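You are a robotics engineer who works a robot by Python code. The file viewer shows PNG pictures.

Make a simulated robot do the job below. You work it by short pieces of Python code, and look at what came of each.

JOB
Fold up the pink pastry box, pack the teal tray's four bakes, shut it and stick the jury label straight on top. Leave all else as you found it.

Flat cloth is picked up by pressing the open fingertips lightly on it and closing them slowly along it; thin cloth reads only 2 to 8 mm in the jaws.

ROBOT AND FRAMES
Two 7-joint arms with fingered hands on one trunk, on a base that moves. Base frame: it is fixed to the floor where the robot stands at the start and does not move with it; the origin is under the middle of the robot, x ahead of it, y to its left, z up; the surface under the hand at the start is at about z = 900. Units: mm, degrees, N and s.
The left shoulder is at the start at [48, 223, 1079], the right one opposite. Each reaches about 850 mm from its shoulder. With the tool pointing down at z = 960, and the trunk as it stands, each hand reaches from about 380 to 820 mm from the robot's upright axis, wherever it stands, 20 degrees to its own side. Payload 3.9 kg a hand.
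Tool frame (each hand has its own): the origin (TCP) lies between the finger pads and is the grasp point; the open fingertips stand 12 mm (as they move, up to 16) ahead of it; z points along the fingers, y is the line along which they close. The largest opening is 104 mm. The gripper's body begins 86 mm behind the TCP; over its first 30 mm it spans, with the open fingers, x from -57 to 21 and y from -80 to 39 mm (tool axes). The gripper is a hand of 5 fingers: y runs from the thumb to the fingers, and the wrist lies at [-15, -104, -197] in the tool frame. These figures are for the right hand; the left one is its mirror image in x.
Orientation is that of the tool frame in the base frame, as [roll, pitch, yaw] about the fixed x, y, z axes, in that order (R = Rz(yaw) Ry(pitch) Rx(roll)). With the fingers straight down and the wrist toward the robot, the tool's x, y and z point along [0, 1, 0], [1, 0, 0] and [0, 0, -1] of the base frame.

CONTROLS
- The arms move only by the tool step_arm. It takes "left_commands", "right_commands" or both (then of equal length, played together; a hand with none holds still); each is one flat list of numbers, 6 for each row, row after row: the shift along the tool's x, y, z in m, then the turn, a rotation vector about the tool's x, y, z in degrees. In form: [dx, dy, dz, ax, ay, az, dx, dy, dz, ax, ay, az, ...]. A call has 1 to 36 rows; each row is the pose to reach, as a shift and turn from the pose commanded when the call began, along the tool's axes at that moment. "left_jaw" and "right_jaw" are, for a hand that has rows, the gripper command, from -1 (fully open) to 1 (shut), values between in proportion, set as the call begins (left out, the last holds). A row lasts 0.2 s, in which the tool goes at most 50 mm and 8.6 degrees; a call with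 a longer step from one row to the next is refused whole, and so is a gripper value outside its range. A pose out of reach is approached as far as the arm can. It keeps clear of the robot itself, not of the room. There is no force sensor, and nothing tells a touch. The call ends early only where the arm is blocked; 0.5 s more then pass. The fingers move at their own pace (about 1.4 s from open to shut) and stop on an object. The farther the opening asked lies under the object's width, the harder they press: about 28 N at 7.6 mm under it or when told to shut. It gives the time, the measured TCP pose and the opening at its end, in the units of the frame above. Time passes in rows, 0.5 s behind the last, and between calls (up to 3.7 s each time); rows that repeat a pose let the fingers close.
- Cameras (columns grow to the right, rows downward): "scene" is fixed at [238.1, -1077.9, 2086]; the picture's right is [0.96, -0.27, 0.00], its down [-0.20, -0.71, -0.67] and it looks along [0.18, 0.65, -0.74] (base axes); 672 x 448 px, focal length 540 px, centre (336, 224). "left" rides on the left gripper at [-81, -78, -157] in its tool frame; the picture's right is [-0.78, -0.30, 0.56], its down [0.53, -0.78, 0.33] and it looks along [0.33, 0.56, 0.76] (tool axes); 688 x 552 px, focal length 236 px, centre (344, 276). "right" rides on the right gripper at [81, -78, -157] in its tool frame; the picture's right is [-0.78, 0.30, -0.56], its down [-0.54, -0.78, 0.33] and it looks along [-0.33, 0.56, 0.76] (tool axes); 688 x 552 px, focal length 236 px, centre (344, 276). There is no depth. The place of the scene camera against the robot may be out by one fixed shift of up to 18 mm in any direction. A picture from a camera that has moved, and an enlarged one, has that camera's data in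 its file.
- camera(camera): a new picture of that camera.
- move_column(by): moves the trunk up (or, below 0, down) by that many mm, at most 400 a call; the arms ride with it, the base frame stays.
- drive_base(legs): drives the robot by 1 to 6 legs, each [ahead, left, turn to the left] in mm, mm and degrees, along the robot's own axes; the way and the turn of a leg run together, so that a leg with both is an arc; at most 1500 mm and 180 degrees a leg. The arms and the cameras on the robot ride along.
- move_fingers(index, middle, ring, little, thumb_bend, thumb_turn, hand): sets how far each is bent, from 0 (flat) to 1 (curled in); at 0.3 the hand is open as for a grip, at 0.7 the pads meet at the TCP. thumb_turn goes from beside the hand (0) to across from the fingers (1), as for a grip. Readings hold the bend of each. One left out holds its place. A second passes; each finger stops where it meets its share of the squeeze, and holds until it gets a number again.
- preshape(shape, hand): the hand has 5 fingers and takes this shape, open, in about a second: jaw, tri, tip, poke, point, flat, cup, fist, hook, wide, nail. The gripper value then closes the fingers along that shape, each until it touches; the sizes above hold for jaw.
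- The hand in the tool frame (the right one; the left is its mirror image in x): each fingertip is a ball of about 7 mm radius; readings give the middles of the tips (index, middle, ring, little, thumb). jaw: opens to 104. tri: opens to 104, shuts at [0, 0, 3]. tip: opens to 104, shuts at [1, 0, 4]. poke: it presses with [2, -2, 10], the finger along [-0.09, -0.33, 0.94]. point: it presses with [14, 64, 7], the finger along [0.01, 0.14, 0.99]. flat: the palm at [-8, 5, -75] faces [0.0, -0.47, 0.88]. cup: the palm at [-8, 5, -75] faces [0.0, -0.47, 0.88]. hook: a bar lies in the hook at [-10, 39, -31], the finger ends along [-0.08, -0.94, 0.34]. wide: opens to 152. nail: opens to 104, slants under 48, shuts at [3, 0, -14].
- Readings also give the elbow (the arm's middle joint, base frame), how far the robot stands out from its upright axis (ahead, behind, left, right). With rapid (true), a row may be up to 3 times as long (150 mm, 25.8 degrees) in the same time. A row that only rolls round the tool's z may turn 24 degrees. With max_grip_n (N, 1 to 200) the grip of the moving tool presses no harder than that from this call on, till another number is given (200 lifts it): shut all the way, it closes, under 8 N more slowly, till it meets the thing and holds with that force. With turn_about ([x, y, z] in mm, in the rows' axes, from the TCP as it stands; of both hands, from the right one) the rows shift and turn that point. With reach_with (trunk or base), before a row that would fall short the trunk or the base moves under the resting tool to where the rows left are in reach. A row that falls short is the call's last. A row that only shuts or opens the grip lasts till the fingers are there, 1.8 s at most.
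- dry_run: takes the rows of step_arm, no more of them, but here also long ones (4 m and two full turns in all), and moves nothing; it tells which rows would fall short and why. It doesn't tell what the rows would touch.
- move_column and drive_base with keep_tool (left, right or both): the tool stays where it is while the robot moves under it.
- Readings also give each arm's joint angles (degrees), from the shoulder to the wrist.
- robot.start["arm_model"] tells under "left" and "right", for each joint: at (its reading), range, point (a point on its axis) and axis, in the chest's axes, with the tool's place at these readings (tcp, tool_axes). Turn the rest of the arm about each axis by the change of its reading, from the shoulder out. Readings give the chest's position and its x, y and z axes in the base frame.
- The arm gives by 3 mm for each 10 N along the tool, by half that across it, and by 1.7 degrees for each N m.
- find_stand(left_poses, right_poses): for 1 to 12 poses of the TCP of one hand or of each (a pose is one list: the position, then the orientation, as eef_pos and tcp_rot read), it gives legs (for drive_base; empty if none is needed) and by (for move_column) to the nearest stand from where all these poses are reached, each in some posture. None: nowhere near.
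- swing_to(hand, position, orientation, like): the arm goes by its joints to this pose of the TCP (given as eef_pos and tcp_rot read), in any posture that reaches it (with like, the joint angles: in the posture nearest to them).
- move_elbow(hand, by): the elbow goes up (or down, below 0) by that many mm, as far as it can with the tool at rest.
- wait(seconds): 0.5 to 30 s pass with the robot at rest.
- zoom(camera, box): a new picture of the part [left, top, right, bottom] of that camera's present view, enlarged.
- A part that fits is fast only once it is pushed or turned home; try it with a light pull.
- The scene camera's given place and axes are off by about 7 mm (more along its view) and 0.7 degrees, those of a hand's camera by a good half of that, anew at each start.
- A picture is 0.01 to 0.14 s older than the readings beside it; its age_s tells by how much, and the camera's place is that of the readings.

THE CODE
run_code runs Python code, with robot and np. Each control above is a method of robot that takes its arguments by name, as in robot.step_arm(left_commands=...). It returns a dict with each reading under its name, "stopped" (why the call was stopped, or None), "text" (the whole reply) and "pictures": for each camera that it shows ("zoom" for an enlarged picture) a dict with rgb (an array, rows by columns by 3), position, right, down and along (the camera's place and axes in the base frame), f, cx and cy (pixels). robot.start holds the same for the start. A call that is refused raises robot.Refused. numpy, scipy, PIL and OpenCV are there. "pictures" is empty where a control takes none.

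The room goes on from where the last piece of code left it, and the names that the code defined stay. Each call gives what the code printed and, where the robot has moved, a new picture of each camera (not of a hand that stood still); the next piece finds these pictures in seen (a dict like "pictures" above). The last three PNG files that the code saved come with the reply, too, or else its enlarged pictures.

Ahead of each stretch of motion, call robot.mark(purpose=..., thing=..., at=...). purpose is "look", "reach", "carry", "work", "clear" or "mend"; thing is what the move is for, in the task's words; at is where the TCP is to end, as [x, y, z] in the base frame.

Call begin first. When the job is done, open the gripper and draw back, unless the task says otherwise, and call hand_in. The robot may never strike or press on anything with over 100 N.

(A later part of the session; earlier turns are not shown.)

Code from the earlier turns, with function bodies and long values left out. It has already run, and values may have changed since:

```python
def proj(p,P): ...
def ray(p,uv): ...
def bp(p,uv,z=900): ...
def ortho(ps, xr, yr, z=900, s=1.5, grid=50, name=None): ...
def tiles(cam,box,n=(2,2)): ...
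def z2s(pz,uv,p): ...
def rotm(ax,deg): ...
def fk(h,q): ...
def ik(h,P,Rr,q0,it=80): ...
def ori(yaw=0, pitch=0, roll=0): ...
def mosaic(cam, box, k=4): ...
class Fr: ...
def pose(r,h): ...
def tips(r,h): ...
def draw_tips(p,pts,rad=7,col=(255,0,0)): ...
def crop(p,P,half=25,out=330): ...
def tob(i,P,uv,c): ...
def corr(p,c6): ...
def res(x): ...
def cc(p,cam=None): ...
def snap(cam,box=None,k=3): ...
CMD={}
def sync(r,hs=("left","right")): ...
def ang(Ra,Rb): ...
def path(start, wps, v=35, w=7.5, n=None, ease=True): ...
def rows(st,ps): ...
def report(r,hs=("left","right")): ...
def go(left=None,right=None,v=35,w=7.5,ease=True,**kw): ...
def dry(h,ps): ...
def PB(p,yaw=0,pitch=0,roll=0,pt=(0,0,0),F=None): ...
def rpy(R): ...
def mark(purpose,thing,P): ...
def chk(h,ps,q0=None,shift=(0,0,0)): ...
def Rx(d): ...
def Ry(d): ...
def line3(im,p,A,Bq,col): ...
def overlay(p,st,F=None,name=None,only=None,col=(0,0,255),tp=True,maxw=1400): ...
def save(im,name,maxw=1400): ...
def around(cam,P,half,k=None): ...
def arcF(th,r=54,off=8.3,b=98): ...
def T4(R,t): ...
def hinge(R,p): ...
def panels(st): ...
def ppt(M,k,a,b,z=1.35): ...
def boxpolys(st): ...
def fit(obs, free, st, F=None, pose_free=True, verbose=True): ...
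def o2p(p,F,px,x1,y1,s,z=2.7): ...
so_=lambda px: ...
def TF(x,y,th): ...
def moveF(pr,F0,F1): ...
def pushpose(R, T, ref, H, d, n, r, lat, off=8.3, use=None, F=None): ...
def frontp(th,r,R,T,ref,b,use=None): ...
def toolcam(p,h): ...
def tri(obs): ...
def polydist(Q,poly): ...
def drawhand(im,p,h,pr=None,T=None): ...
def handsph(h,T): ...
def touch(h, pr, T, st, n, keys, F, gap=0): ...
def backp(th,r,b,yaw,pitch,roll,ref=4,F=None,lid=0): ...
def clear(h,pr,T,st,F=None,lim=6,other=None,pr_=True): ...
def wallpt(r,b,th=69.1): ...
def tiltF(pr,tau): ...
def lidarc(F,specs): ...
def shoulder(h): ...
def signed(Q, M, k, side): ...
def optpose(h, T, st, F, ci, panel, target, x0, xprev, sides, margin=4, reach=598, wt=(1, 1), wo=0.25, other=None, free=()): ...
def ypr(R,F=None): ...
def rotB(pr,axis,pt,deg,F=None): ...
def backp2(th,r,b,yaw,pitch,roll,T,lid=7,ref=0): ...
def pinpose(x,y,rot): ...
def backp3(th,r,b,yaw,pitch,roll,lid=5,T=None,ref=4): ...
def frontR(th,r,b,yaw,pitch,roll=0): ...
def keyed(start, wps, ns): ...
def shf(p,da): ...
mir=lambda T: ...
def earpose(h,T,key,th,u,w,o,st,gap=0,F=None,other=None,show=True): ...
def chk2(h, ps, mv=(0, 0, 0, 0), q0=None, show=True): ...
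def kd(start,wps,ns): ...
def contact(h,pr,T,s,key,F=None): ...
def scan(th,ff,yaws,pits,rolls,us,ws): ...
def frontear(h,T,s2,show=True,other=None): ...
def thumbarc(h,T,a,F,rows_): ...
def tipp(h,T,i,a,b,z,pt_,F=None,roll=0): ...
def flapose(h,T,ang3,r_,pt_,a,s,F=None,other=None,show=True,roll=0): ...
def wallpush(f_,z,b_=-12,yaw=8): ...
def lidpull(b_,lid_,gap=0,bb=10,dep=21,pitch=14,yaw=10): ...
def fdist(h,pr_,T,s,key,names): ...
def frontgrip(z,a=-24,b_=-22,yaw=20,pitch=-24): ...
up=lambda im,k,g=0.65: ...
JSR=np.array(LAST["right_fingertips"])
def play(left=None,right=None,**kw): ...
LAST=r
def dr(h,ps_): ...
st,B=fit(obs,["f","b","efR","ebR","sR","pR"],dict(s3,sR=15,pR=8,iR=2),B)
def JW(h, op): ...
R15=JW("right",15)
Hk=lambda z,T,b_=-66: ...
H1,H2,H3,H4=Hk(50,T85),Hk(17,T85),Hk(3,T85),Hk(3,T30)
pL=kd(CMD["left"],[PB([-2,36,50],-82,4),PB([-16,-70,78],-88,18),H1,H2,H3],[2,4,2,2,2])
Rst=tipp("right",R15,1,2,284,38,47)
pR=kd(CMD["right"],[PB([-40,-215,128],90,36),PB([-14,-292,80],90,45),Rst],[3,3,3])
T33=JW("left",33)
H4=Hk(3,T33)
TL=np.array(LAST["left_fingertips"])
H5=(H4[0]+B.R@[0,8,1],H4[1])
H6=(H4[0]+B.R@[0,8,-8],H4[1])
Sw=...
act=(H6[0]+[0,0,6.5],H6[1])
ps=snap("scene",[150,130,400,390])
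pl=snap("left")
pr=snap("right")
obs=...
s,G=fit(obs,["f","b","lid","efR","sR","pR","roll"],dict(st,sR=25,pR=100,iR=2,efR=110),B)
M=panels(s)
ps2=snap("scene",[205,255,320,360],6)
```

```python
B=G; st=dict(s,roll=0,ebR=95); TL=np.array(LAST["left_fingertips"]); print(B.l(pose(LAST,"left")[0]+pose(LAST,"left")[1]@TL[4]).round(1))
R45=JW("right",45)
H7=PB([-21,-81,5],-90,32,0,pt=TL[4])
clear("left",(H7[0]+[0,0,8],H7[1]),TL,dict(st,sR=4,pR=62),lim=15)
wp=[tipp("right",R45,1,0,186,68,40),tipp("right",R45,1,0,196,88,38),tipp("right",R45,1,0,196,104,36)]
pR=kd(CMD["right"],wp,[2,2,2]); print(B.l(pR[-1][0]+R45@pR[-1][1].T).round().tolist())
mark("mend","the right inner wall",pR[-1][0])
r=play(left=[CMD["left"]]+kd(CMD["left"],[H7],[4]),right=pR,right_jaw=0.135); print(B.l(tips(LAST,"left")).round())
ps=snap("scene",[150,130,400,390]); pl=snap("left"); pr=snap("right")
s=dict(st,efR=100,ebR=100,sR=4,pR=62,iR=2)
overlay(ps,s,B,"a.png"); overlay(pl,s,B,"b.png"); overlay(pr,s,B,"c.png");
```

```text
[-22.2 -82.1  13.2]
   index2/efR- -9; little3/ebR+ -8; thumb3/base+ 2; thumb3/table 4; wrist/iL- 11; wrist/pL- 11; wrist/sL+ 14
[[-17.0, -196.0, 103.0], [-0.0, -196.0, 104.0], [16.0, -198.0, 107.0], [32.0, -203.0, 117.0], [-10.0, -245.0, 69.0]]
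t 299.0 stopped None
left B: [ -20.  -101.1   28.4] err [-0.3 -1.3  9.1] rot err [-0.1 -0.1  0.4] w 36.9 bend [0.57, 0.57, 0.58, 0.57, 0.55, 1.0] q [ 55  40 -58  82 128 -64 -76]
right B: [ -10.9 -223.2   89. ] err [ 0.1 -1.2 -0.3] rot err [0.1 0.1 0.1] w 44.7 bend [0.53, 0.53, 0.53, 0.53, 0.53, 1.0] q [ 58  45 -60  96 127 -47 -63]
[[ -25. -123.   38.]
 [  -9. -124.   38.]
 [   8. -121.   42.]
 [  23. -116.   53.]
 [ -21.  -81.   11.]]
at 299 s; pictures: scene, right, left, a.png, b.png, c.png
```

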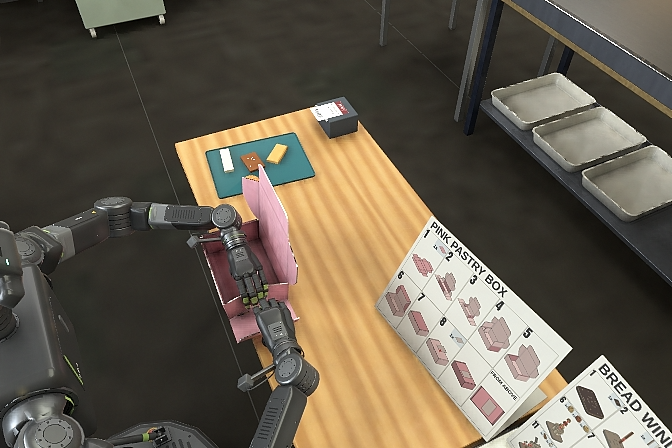

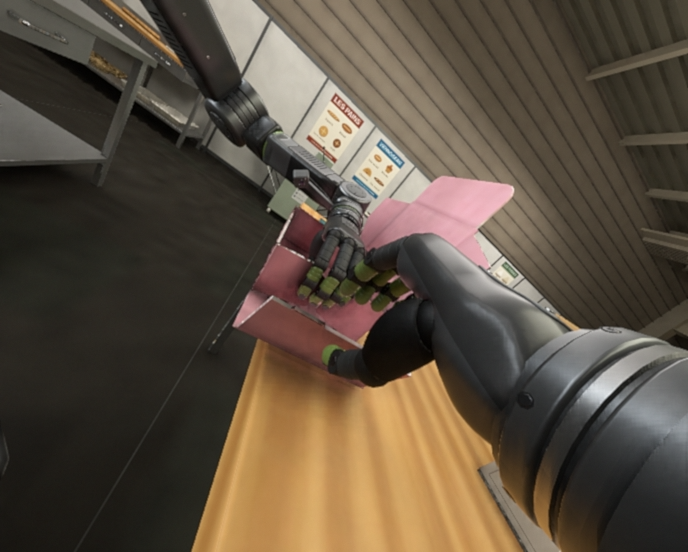

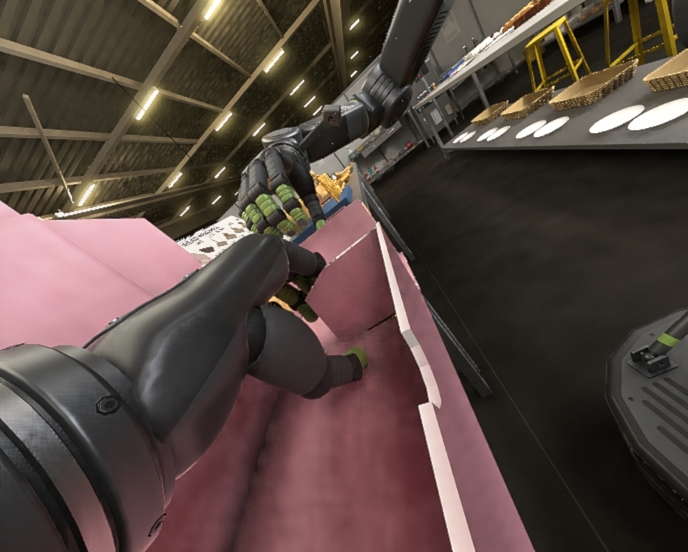

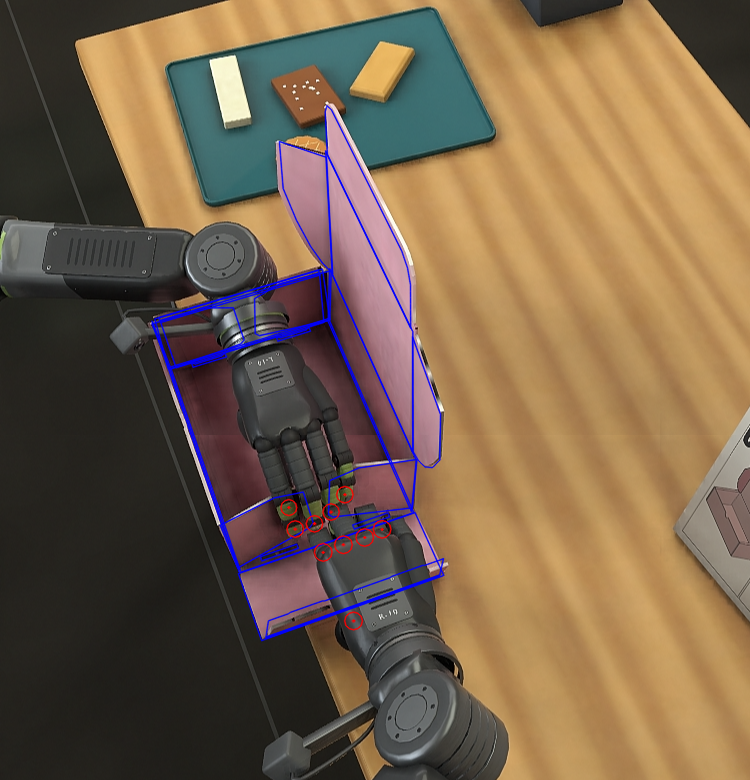

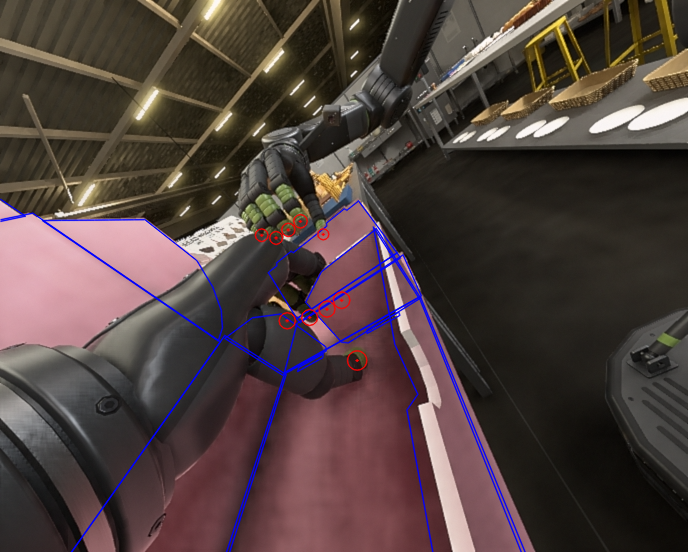

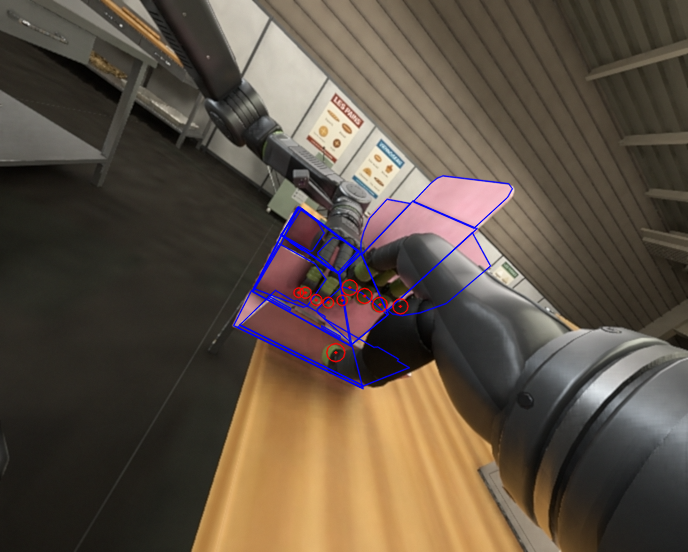

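```python
import inspect
pr=snap("right"); pl=snap("left"); ps=snap("scene",[150,130,400,390],4)
st.update(sR=4,pR=58,iR=2,efR=100,ebR=100)
a=overlay(pr,st,only=["sR","pR","iR","efR","ebR","f","b"]); b=overlay(ps,st,only=["sR","pR","iR","efR","ebR","f","b"])
save(up(a,2),"a.png"); save(b,"b.png"); save(up(pl["rgb"],2),"c.png")
report(LAST)
```

```text
t 299.0 stopped None
left B: [ -20.  -101.1   28.4] err [-0.3 -1.3  9.1] rot err [-0.1 -0.1  0.4] w 36.9 bend [0.57, 0.57, 0.58, 0.57, 0.55, 1.0] q [ 55  40 -58  82 128 -64 -76]
right B: [ -10.9 -223.2   89. ] err [ 0.1 -1.2 -0.3] rot err [0.1 0.1 0.1] w 44.7 bend [0.53, 0.53, 0.53, 0.53, 0.53, 1.0] q [ 58  45 -60  96 127 -47 -63]
at 299 s; pictures: a.png, b.png, c.png
```

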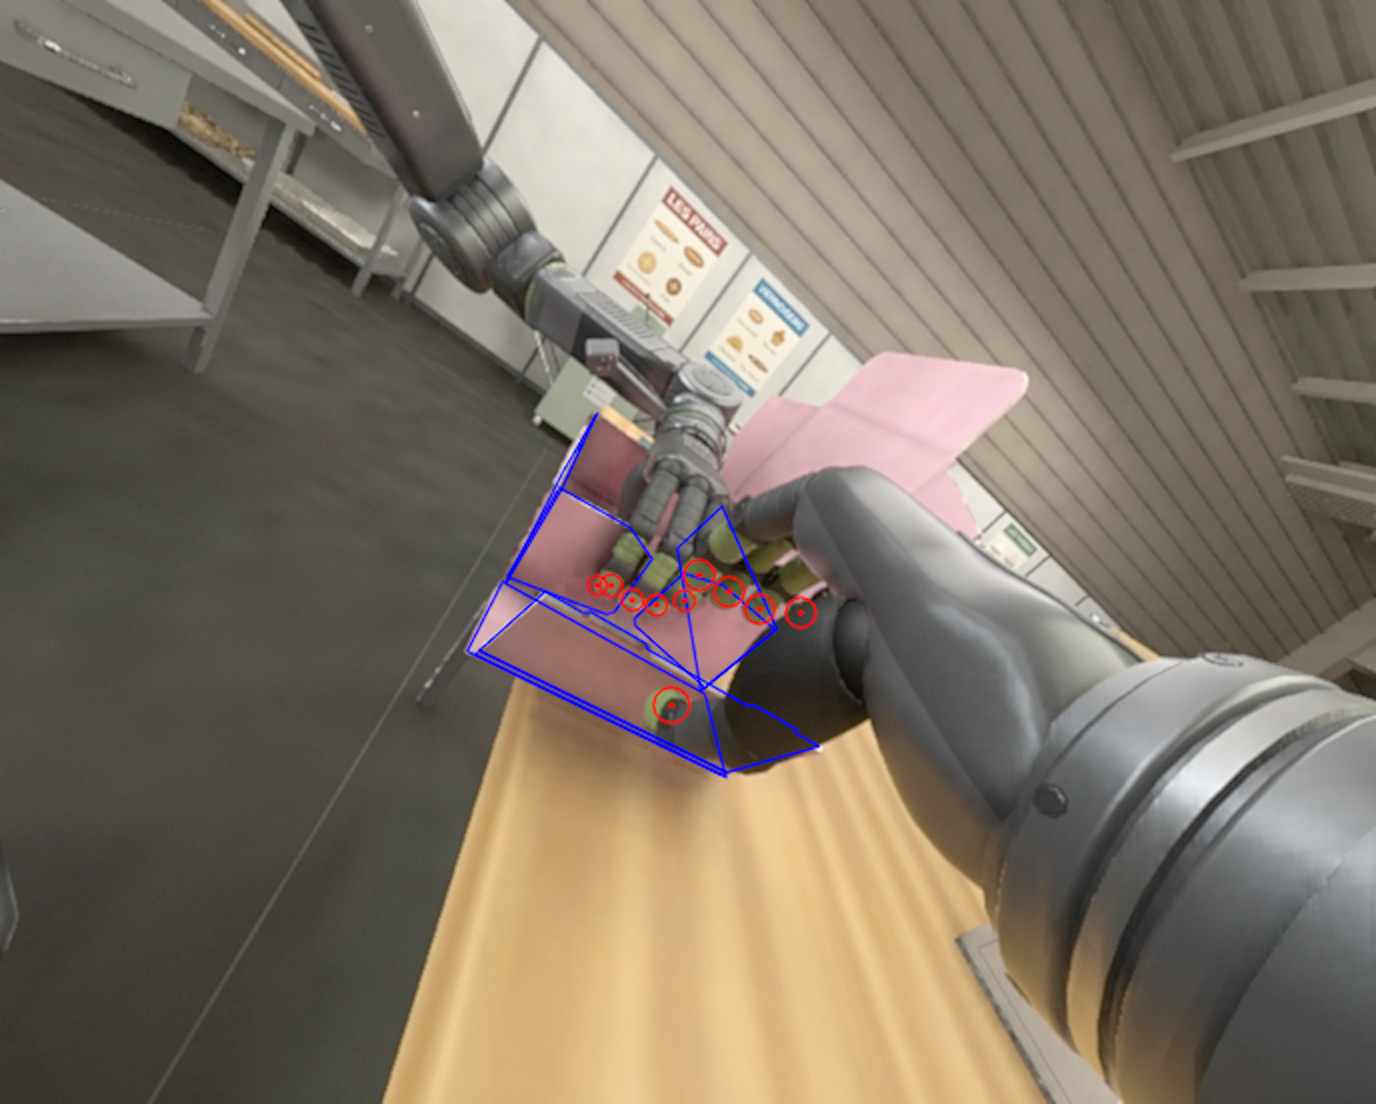

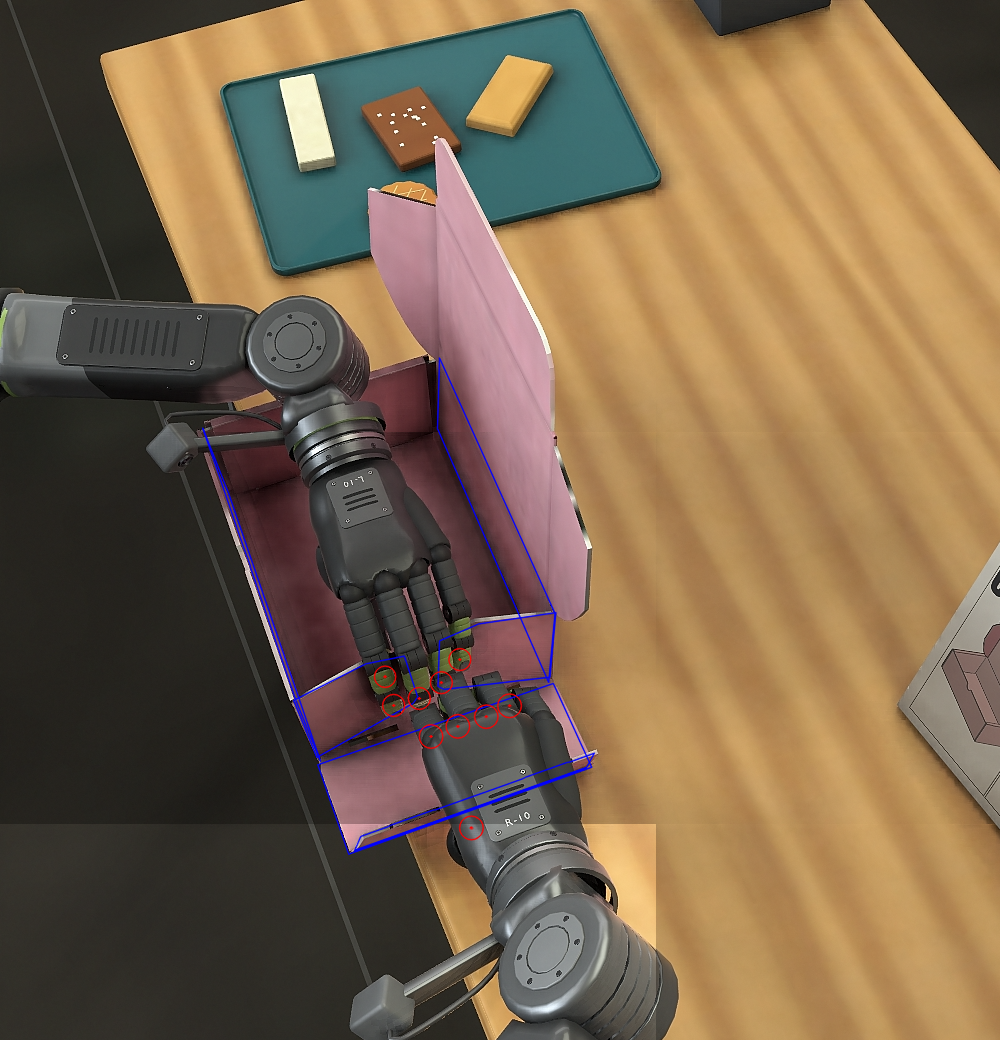

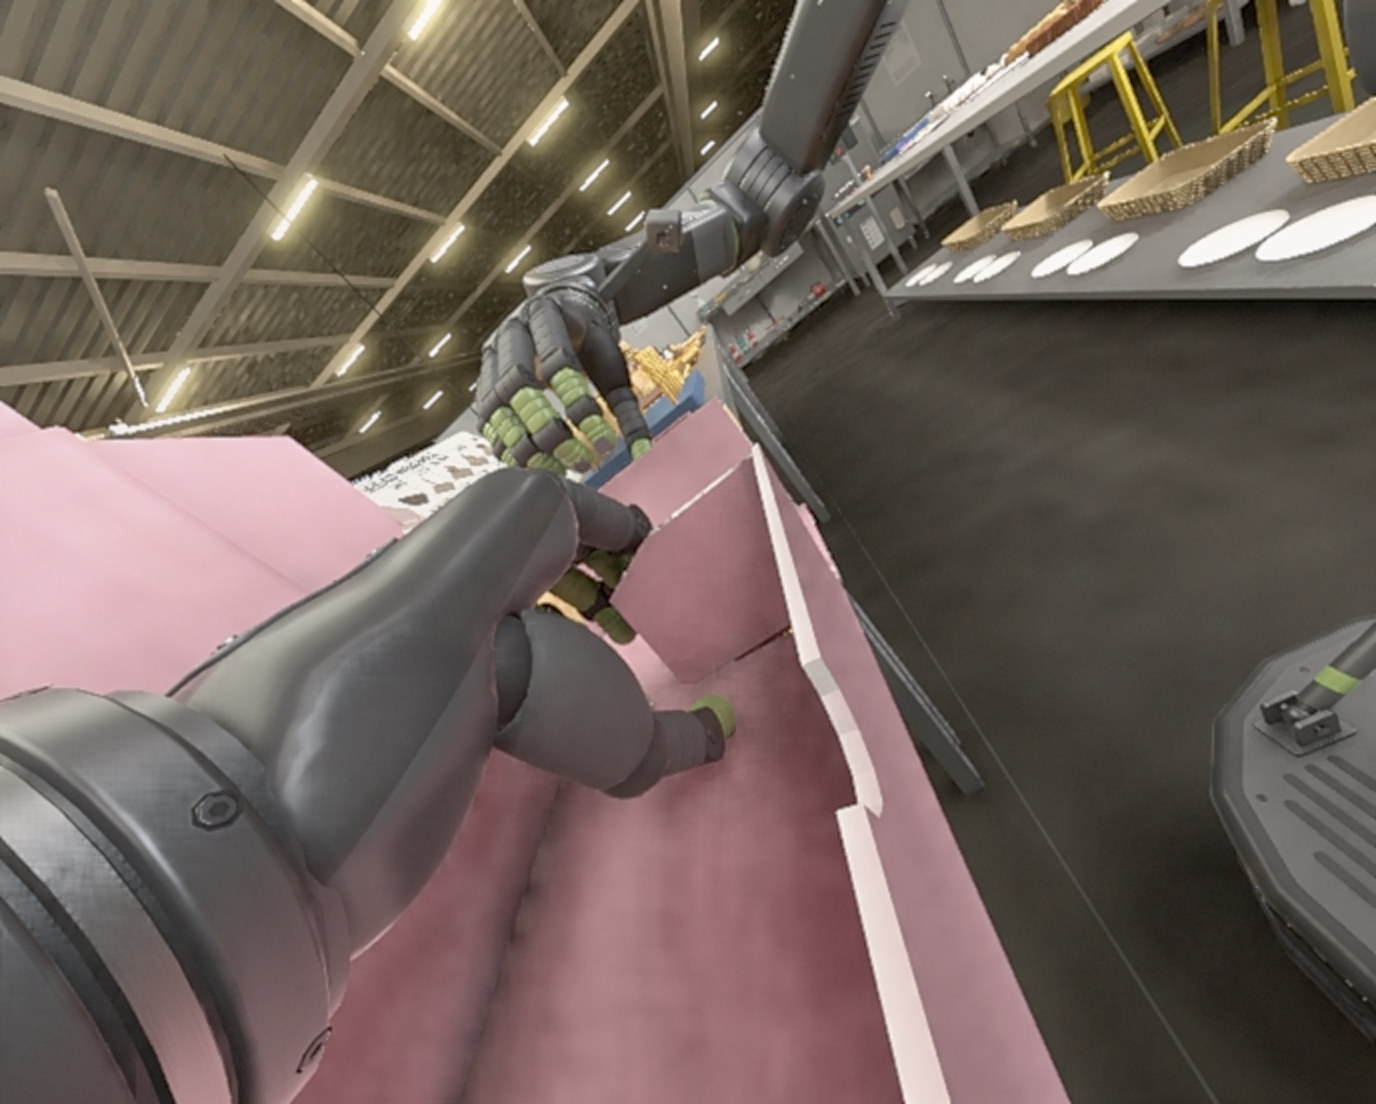

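```python
Lp=pose(LAST,"left"); TLn=(tips(LAST,"left")-Lp[0])@Lp[1]; print(TLn.round(1))
for s_ in (60,65,70,75,80):
    s=dict(st,sR=s_,pR=10,iR=0); print(s_,end=""); clear("left",Lp,TLn,s,lim=8)
def pinR(s_,phi,r_,pt_,a=-11,dr_=0):
    s=dict(st,sR=s_,pR=phi-s_-2,iR=2); M=panels(s); p=ppt(M,"iR",a,-(203.5+r_),0)
    v=p-np.array([a,-123.5,1.35]); p=p+dr_*v/np.linalg.norm(v)
    return PB(p,90,pt_,0,pt=(0,0,4)),s,p
seq=[(4,62,50,32),(15,64,50,30),(28,66,50,27),(42,70,50,24),(55,76,50,20),(66,82,50,17),(75,88,50,15)]
PS=[]
for x in seq:
    P,s,p=pinR(*x); PS.append(P); print(x,p.round(),end=""); clear("right",P,JSR,s,lim=8,other=(Lp,TLn))
chk2("right",PS)
print(JSR.round(1))
```

```text
[[ -5.3  23.8   3.5]
 [ 11.3  24.7   4.4]
 [ 27.5  24.   -0.6]
 [ 42.5  26.  -12.4]
 [ -1.3 -26.2   3.9]]
60   little2/ebR- -6; index1/efR- -1; thumb3/base+ -0; thumb3/table 3
65   little2/ebR- -6; index1/efR- -1; thumb3/base+ -0; thumb3/table 3; middle3/sR+ 6
70   little2/ebR- -6; index1/efR- -1; thumb3/base+ -0; thumb3/table 3; middle3/sR+ 3
75   little2/ebR- -6; index1/efR- -1; thumb3/base+ -0; middle3/sR+ 0; thumb3/table 3
80   little2/ebR- -6; middle2/sR+ -4; index1/efR- -1; thumb3/base+ -0; thumb3/table 3; middle1/pR+ 4; middle1/iR+ 5
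(4, 62, 50, 32) [ -11. -224.   56.]   thumb3/iR- 2
(15, 64, 50, 30) [ -11. -219.   71.]   thumb3/iR- 2
(28, 66, 50, 27) [ -11. -212.   87.]   thumb3/iR- 2
(42, 70, 50, 24) [ -11. -198.  104.]   thumb3/iR- 2
(55, 76, 50, 20) [ -11. -180.  116.]   thumb3/iR- 2
(66, 82, 50, 17) [ -11. -161.  124.]   thumb3/iR- 2
(75, 88, 50, 15) [ -11. -145.  129.]   little3/iR+ 1
 ok 49 [ 42  33 -34  95 102 -65 -54] elbow [-229. -588.   78.] wrist [   4. -419.  172.]
 ok 48 [ 44  32 -34  96  99 -67 -49] elbow [-220. -582.   83.] wrist [   4. -410.  193.]
 ok 47 [ 49  32 -38  97  98 -67 -44] elbow [-204. -582.  102.] wrist [   4. -396.  219.]
 ok 47 [ 55  32 -43  97  97 -67 -39] elbow [-186. -577.  124.] wrist [   4. -375.  245.]
 ok 48 [ 62  30 -49  96  96 -66 -34] elbow [-166. -567.  150.] wrist [   4. -346.  270.]
 ok 49 [ 67  28 -54  94  95 -66 -30] elbow [-152. -553.  171.] wrist [   4. -320.  286.]
 ok 49 [ 71  26 -57  92  94 -66 -27] elbow [-141. -539.  184.] wrist [   4. -298.  296.]
[[  5.8  10.1   4.3]
 [-10.6  10.4   4.7]
 [-26.4  11.2   0.1]
 [-43.5  12.9 -11.5]
 [ -0.2 -11.3   2.6]]
at 299 s; pictures: none, as the robot has not moved
```

```python
P0,_,_=pinR(4,62,48,31)
mark("reach","right side flap of the pastry box",P0[0])
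r=play(right=kd(CMD["right"],[P0],[3]),right_jaw=0.5)
r=play(right=[P0]*3,right_jaw=1,max_grip_n=14)
report(r); print(B.l(tips(r,"right")).round())
pr=snap("right"); pl=snap("left")
save(np.hstack([up(overlay(pr,st,only=["sR","pR","iR","efR","ebR"])[150:450,180:500],3),up(overlay(pl,st,only=["sR","pR","iR","efR","ebR"])[130:430,180:500],3)]),"a.png",2000)
```

```text
t 300.1 stopped None
left B: [ -20.8 -100.5   28.4] err [-1.1 -0.7  9.1] rot err [-0.1 -0.1  0.4] w 33.7 bend [0.57, 0.57, 0.58, 0.57, 0.57, 1.0] q [ 55  40 -58  82 128 -64 -76]
right B: [ -10.9 -227.7   56.4] err [ 0.1 -3.  -1.5] rot err [ 0.  -0.1  0. ] w 25.2 bend [0.63, 0.61, 0.6, 0.6, 0.62, 1.0] q [ 59  45 -63  95 122 -48 -61]
t 302.3 stopped None
left B: [-21.2 -99.5  27.3] err [-1.5  0.2  8. ] rot err [0.  0.  0.4] w 33.3 bend [0.57, 0.57, 0.58, 0.58, 0.56, 1.0] q [ 55  40 -58  82 128 -64 -76]
right B: [ -11.3 -227.3   56.9] err [-0.3 -2.7 -1. ] rot err [-0.2 -0.4  0. ] w 0.0 bend [0.7, 0.71, 0.71, 0.71, 0.69, 1.0] q [ 59  45 -63  95 122 -48 -61]
t 302.3 stopped None
left B: [-21.2 -99.5  27.3] err [-1.5  0.2  8. ] rot err [0.  0.  0.4] w 33.3 bend [0.57, 0.57, 0.58, 0.58, 0.56, 1.0] q [ 55  40 -58  82 128 -64 -76]
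right B: [ -11.3 -227.3   56.9] err [-0.3 -2.7 -1. ] rot err [-0.2 -0.4  0. ] w 0.0 bend [0.7, 0.71, 0.71, 0.71, 0.69, 1.0] q [ 59  45 -63  95 122 -48 -61]
[[ -16. -221.   55.]
 [  -0. -221.   57.]
 [  16. -223.   59.]
 [  31. -230.   69.]
 [ -11. -233.   50.]]
at 302 s; pictures: scene, right, left, a.png
```

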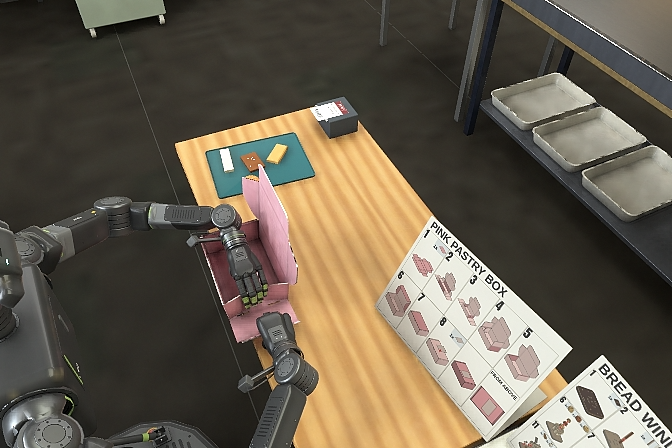

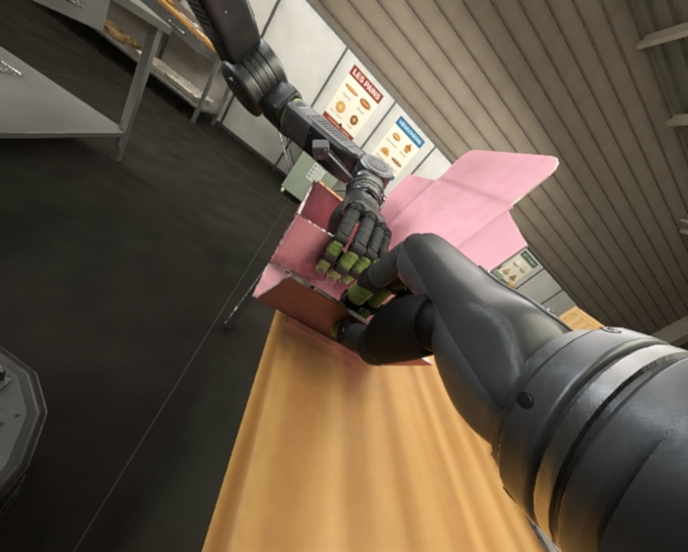

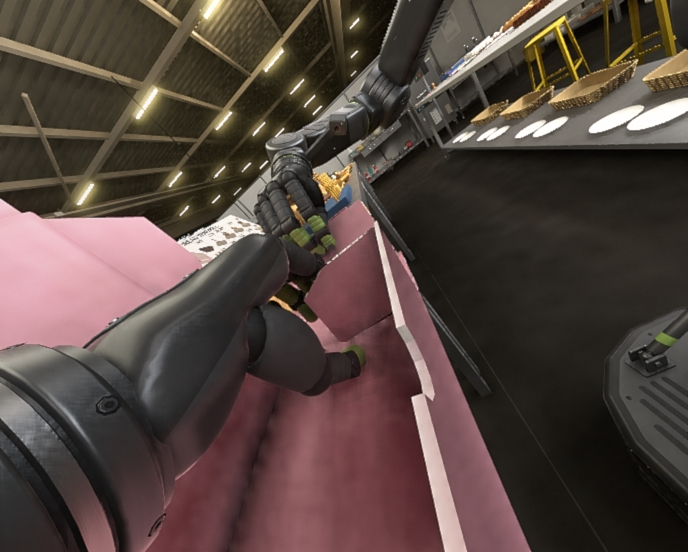

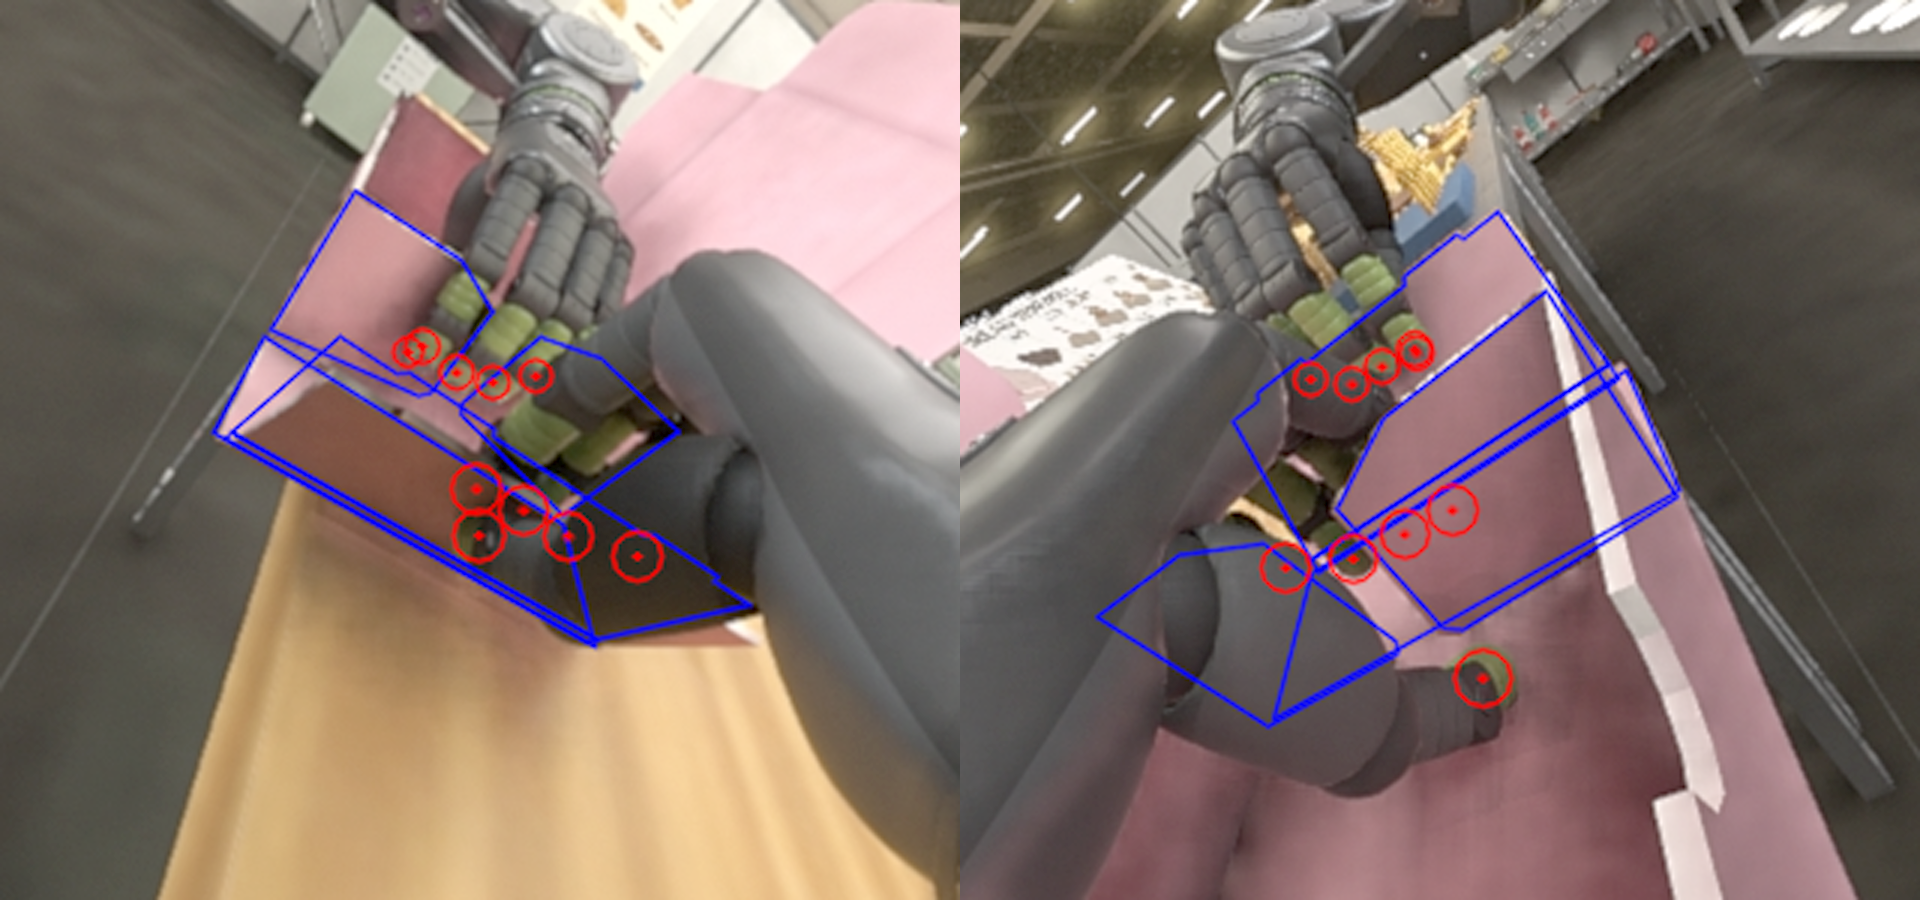

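```python
seq=[(14,61,48,30),(26,64,48,28),(38,68,48,25),(50,74,48,22),(61,80,48,19),(69,85,48,16),(75,88,48,15)]
PS=[pinR(*x,dr_=-1)[0] for x in seq]
mark("work","right side wall of the pastry box",PS[-1][0])
r=play(right=kd(CMD["right"],PS[:3],[2,2,2]))
e=np.linalg.norm(pose(r,"right")[0]-CMD["right"][0]); print(e)
if e<6 and not r["stopped"]:
    r=play(right=kd(CMD["right"],PS[3:],[2,2,1,1]))
    s=pinR(*seq[-1])[1]
else: s=pinR(*seq[2])[1]
print(B.l(tips(r,"right")).round())
pr=snap("right"); pl=snap("left"); ps=snap("scene",[150,130,400,390],4)
ks=["sR","pR","iR","efR","ebR","f"]
save(np.hstack([up(overlay(pr,s,only=ks)[170:470,180:500],3),up(overlay(pl,s,only=ks)[110:410,180:500],3)]),"a.png",2000); save(overlay(ps,s,only=ks),"b.png")
```

```text
t 304.0 stopped None
left B: [ -20.1 -100.4   26. ] err [-0.4 -0.6  6.7] rot err [-0.2 -0.2  0.3] w 35.9 bend [0.58, 0.57, 0.58, 0.58, 0.56, 1.0] q [ 55  40 -58  82 128 -64 -77]
right B: [ -10.2 -203.3   97.9] err [ 0.8 -0.2 -2. ] rot err [-0.1 -0.2  0.4] w 0.0 bend [0.7, 0.71, 0.7, 0.71, 0.69, 1.0] q [ 70  42 -68  97 115 -49 -47]
2.146691981185258
t 305.9 stopped None
left B: [ -18.7 -101.2   27.6] err [ 1.  -1.4  8.3] rot err [-0.2 -0.3  0.4] w 34.5 bend [0.58, 0.57, 0.58, 0.57, 0.57, 1.0] q [ 55  40 -58  82 128 -64 -77]
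right B: [ -10.  -147.3  128.8] err [ 1.  -1.7 -0.9] rot err [-0.5  0.1  0.3] w 0.0 bend [0.71, 0.7, 0.71, 0.7, 0.69, 1.0] q [ 83  31 -75  93 106 -54 -30]
[[ -16. -142.  126.]
 [   1. -141.  126.]
 [  18. -142.  128.]
 [  32. -145.  141.]
 [ -10. -155.  124.]]
at 306 s; pictures: scene, right, a.png, b.png
```

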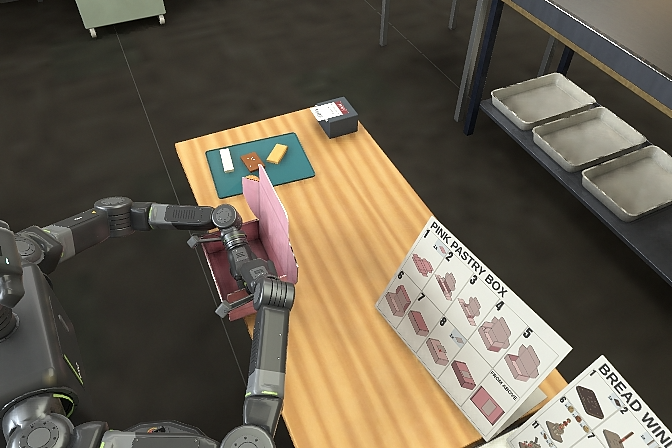

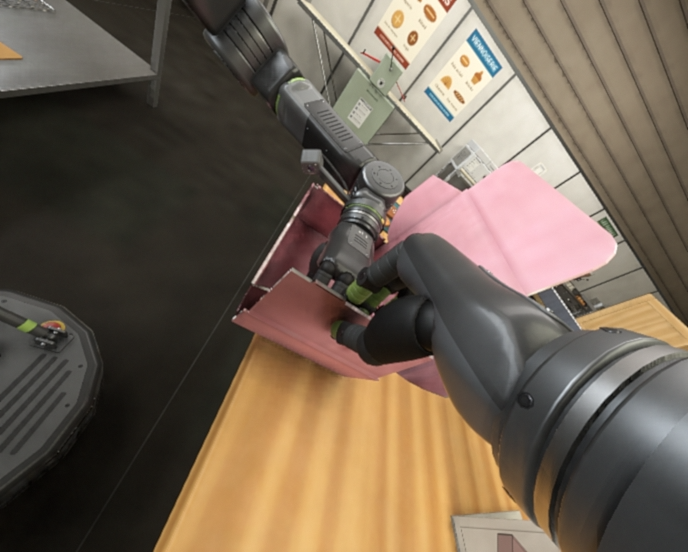

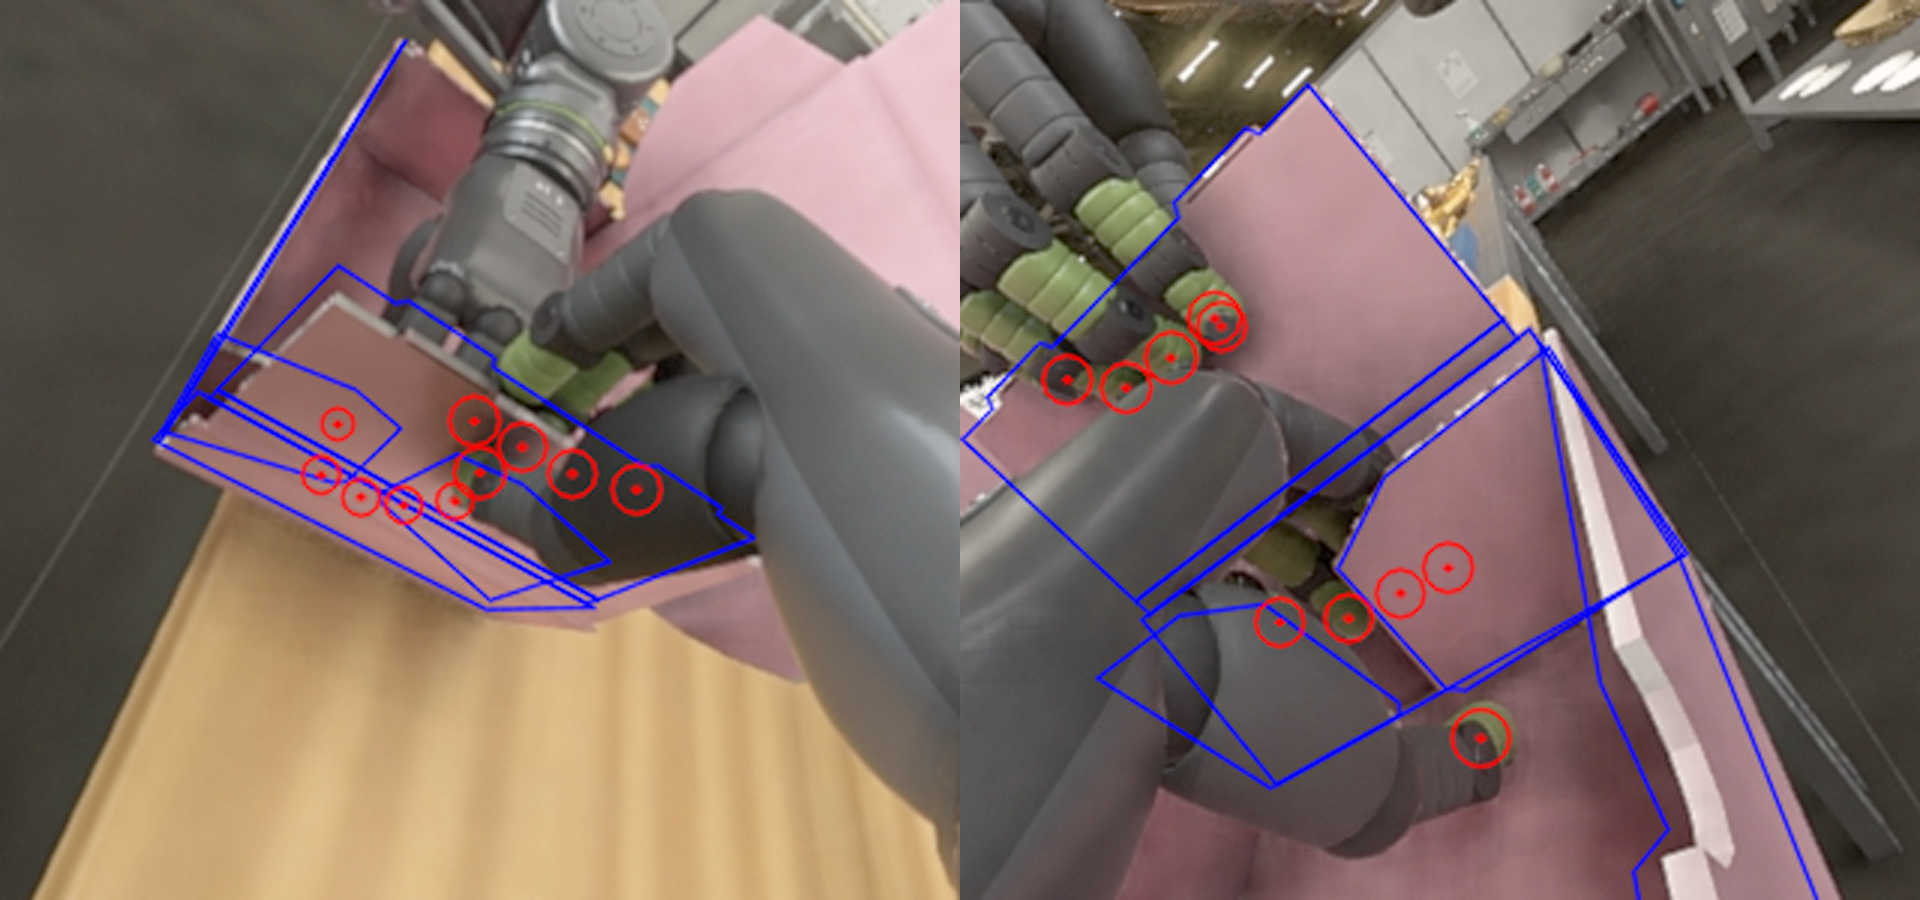

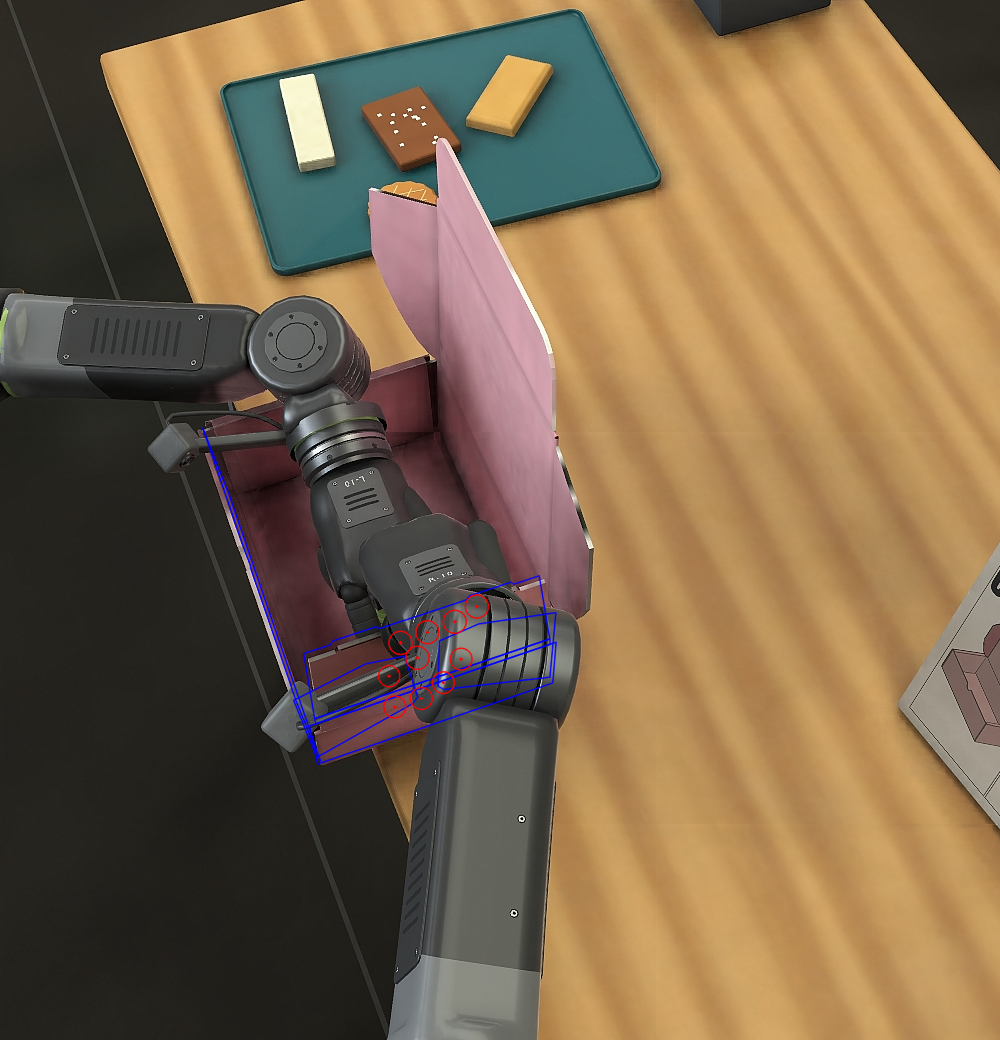

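```python
PRe,sE,_=pinR(50,72,48,22,dr_=-1)
TRs=(tips(LAST,"right")-pose(LAST,"right")[0])@pose(LAST,"right")[1]
sE=dict(sE,efR=88,ebR=88); 
wl=[PB([-19,-102,48],-90,32),PB([-16,-92,84],-88,28),PB([-6,-20,72],-83,10),PB([0,40,34],-80,0),PB([0,44,4],-80,0)]
LP=kd(CMD["left"],wl,[2,2,2,2,2])
for i,P in enumerate(LP):
    print(i,B.l(P[0]).round(),end=""); clear("left",P,JW("left",min(73,36+15*(i+1))),dict(sE,efR=100,ebR=100) if i<2 else sE,lim=10,other=(PRe,TRs))
print(chk2("left",LP,show=False),dr("left",LP))
```

```text
0 [ -20. -102.   33.]   little2/ebR- 1; thumb3/base+ 2; thumb3/table 4; index2/efR- 6
1 [ -19. -102.   48.]   
2 [-18. -99.  70.]   middle2/other middle2 29
3 [-16. -92.  84.]   
4 [-14. -76.  82.]   
5 [-10. -49.  78.]   
6 [ -6. -20.  72.]   
7 [-2. 16. 55.]   
8 [ 0. 40. 34.]   
9 [ 0. 43. 18.]   thumb3/base+ 4; thumb3/table 7
10 [-0. 44.  4.]   thumb3/base+ -10; thumb3/table -7
[37, 36, 37, 37, 38, 38, 38, 37, 38, 39, 39] every row is in reach
at 306 s; pictures: scene
```

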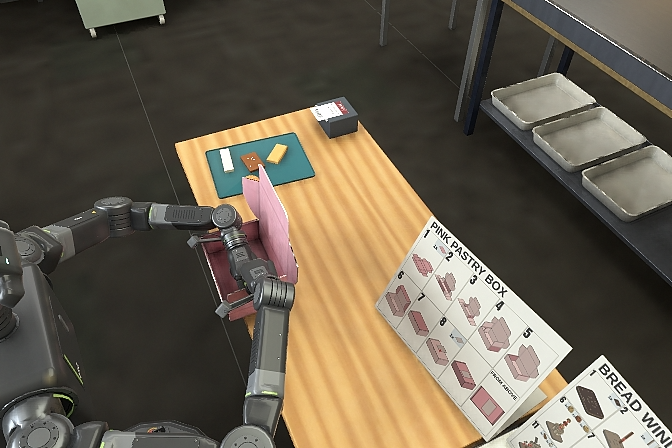

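```python
mark("work","right side wall of the pastry box",PRe[0])
r=play(right=kd(CMD["right"],[pinR(63,81,48,19,dr_=-1)[0],PRe],[1,2]))
mark("reach","floor of the pastry box",LP[-1][0])
r=play(left=LP[:9]+[PB([0,43,20],-80,0),PB([0,44,11],-80,0),LP[-1]],left_jaw=-0.4)
print(B.l(tips(r,"left")).round())
pr=snap("right"); pl=snap("left"); ps=snap("scene",[150,130,400,390],4)
ks=["sR","pR","iR","efR","ebR","f","b"]; s=sE
save(np.hstack([up(overlay(pr,s,only=ks)[170:470,180:500],3),up(overlay(pl,s,only=ks)[110:410,180:500],3)]),"a.png",2000); save(overlay(ps,s,only=ks),"b.png")
```

```text
t 307.2 stopped None
left B: [ -18.3 -101.4   27.6] err [ 1.4 -1.7  8.3] rot err [-0.2 -0.3  0.4] w 35.7 bend [0.58, 0.57, 0.58, 0.58, 0.57, 1.0] q [ 55  40 -58  82 128 -64 -77]
right B: [ -10.4 -190.3  111.9] err [ 0.6 -1.5 -0.4] rot err [ 0.3 -0.1  0.3] w 0.0 bend [0.71, 0.7, 0.71, 0.71, 0.69, 1.0] q [ 74  40 -71  97 113 -50 -42]
t 310.1 stopped None
left B: [ 0.4 40.6 13.6] err [ 0.4 -3.4  9.6] rot err [-0.2 -0.4  0. ] w 72.7 bend [0.41, 0.42, 0.42, 0.42, 0.43, 0.99] q [ 70  49 -69  83 106 -71 -59]
right B: [ -10.8 -188.5  109. ] err [ 0.2  0.3 -3.3] rot err [0.1 0.2 0. ] w 0.0 bend [0.69, 0.7, 0.71, 0.72, 0.7, 1.0] q [ 74  40 -71  97 112 -49 -41]
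[[ 3. -3. 10.]
 [18. -0. 11.]
 [34.  3. 15.]
 [50.  3. 27.]
 [-9. 85. 10.]]
at 310 s; pictures: scene, right, left, a.png, b.png
```

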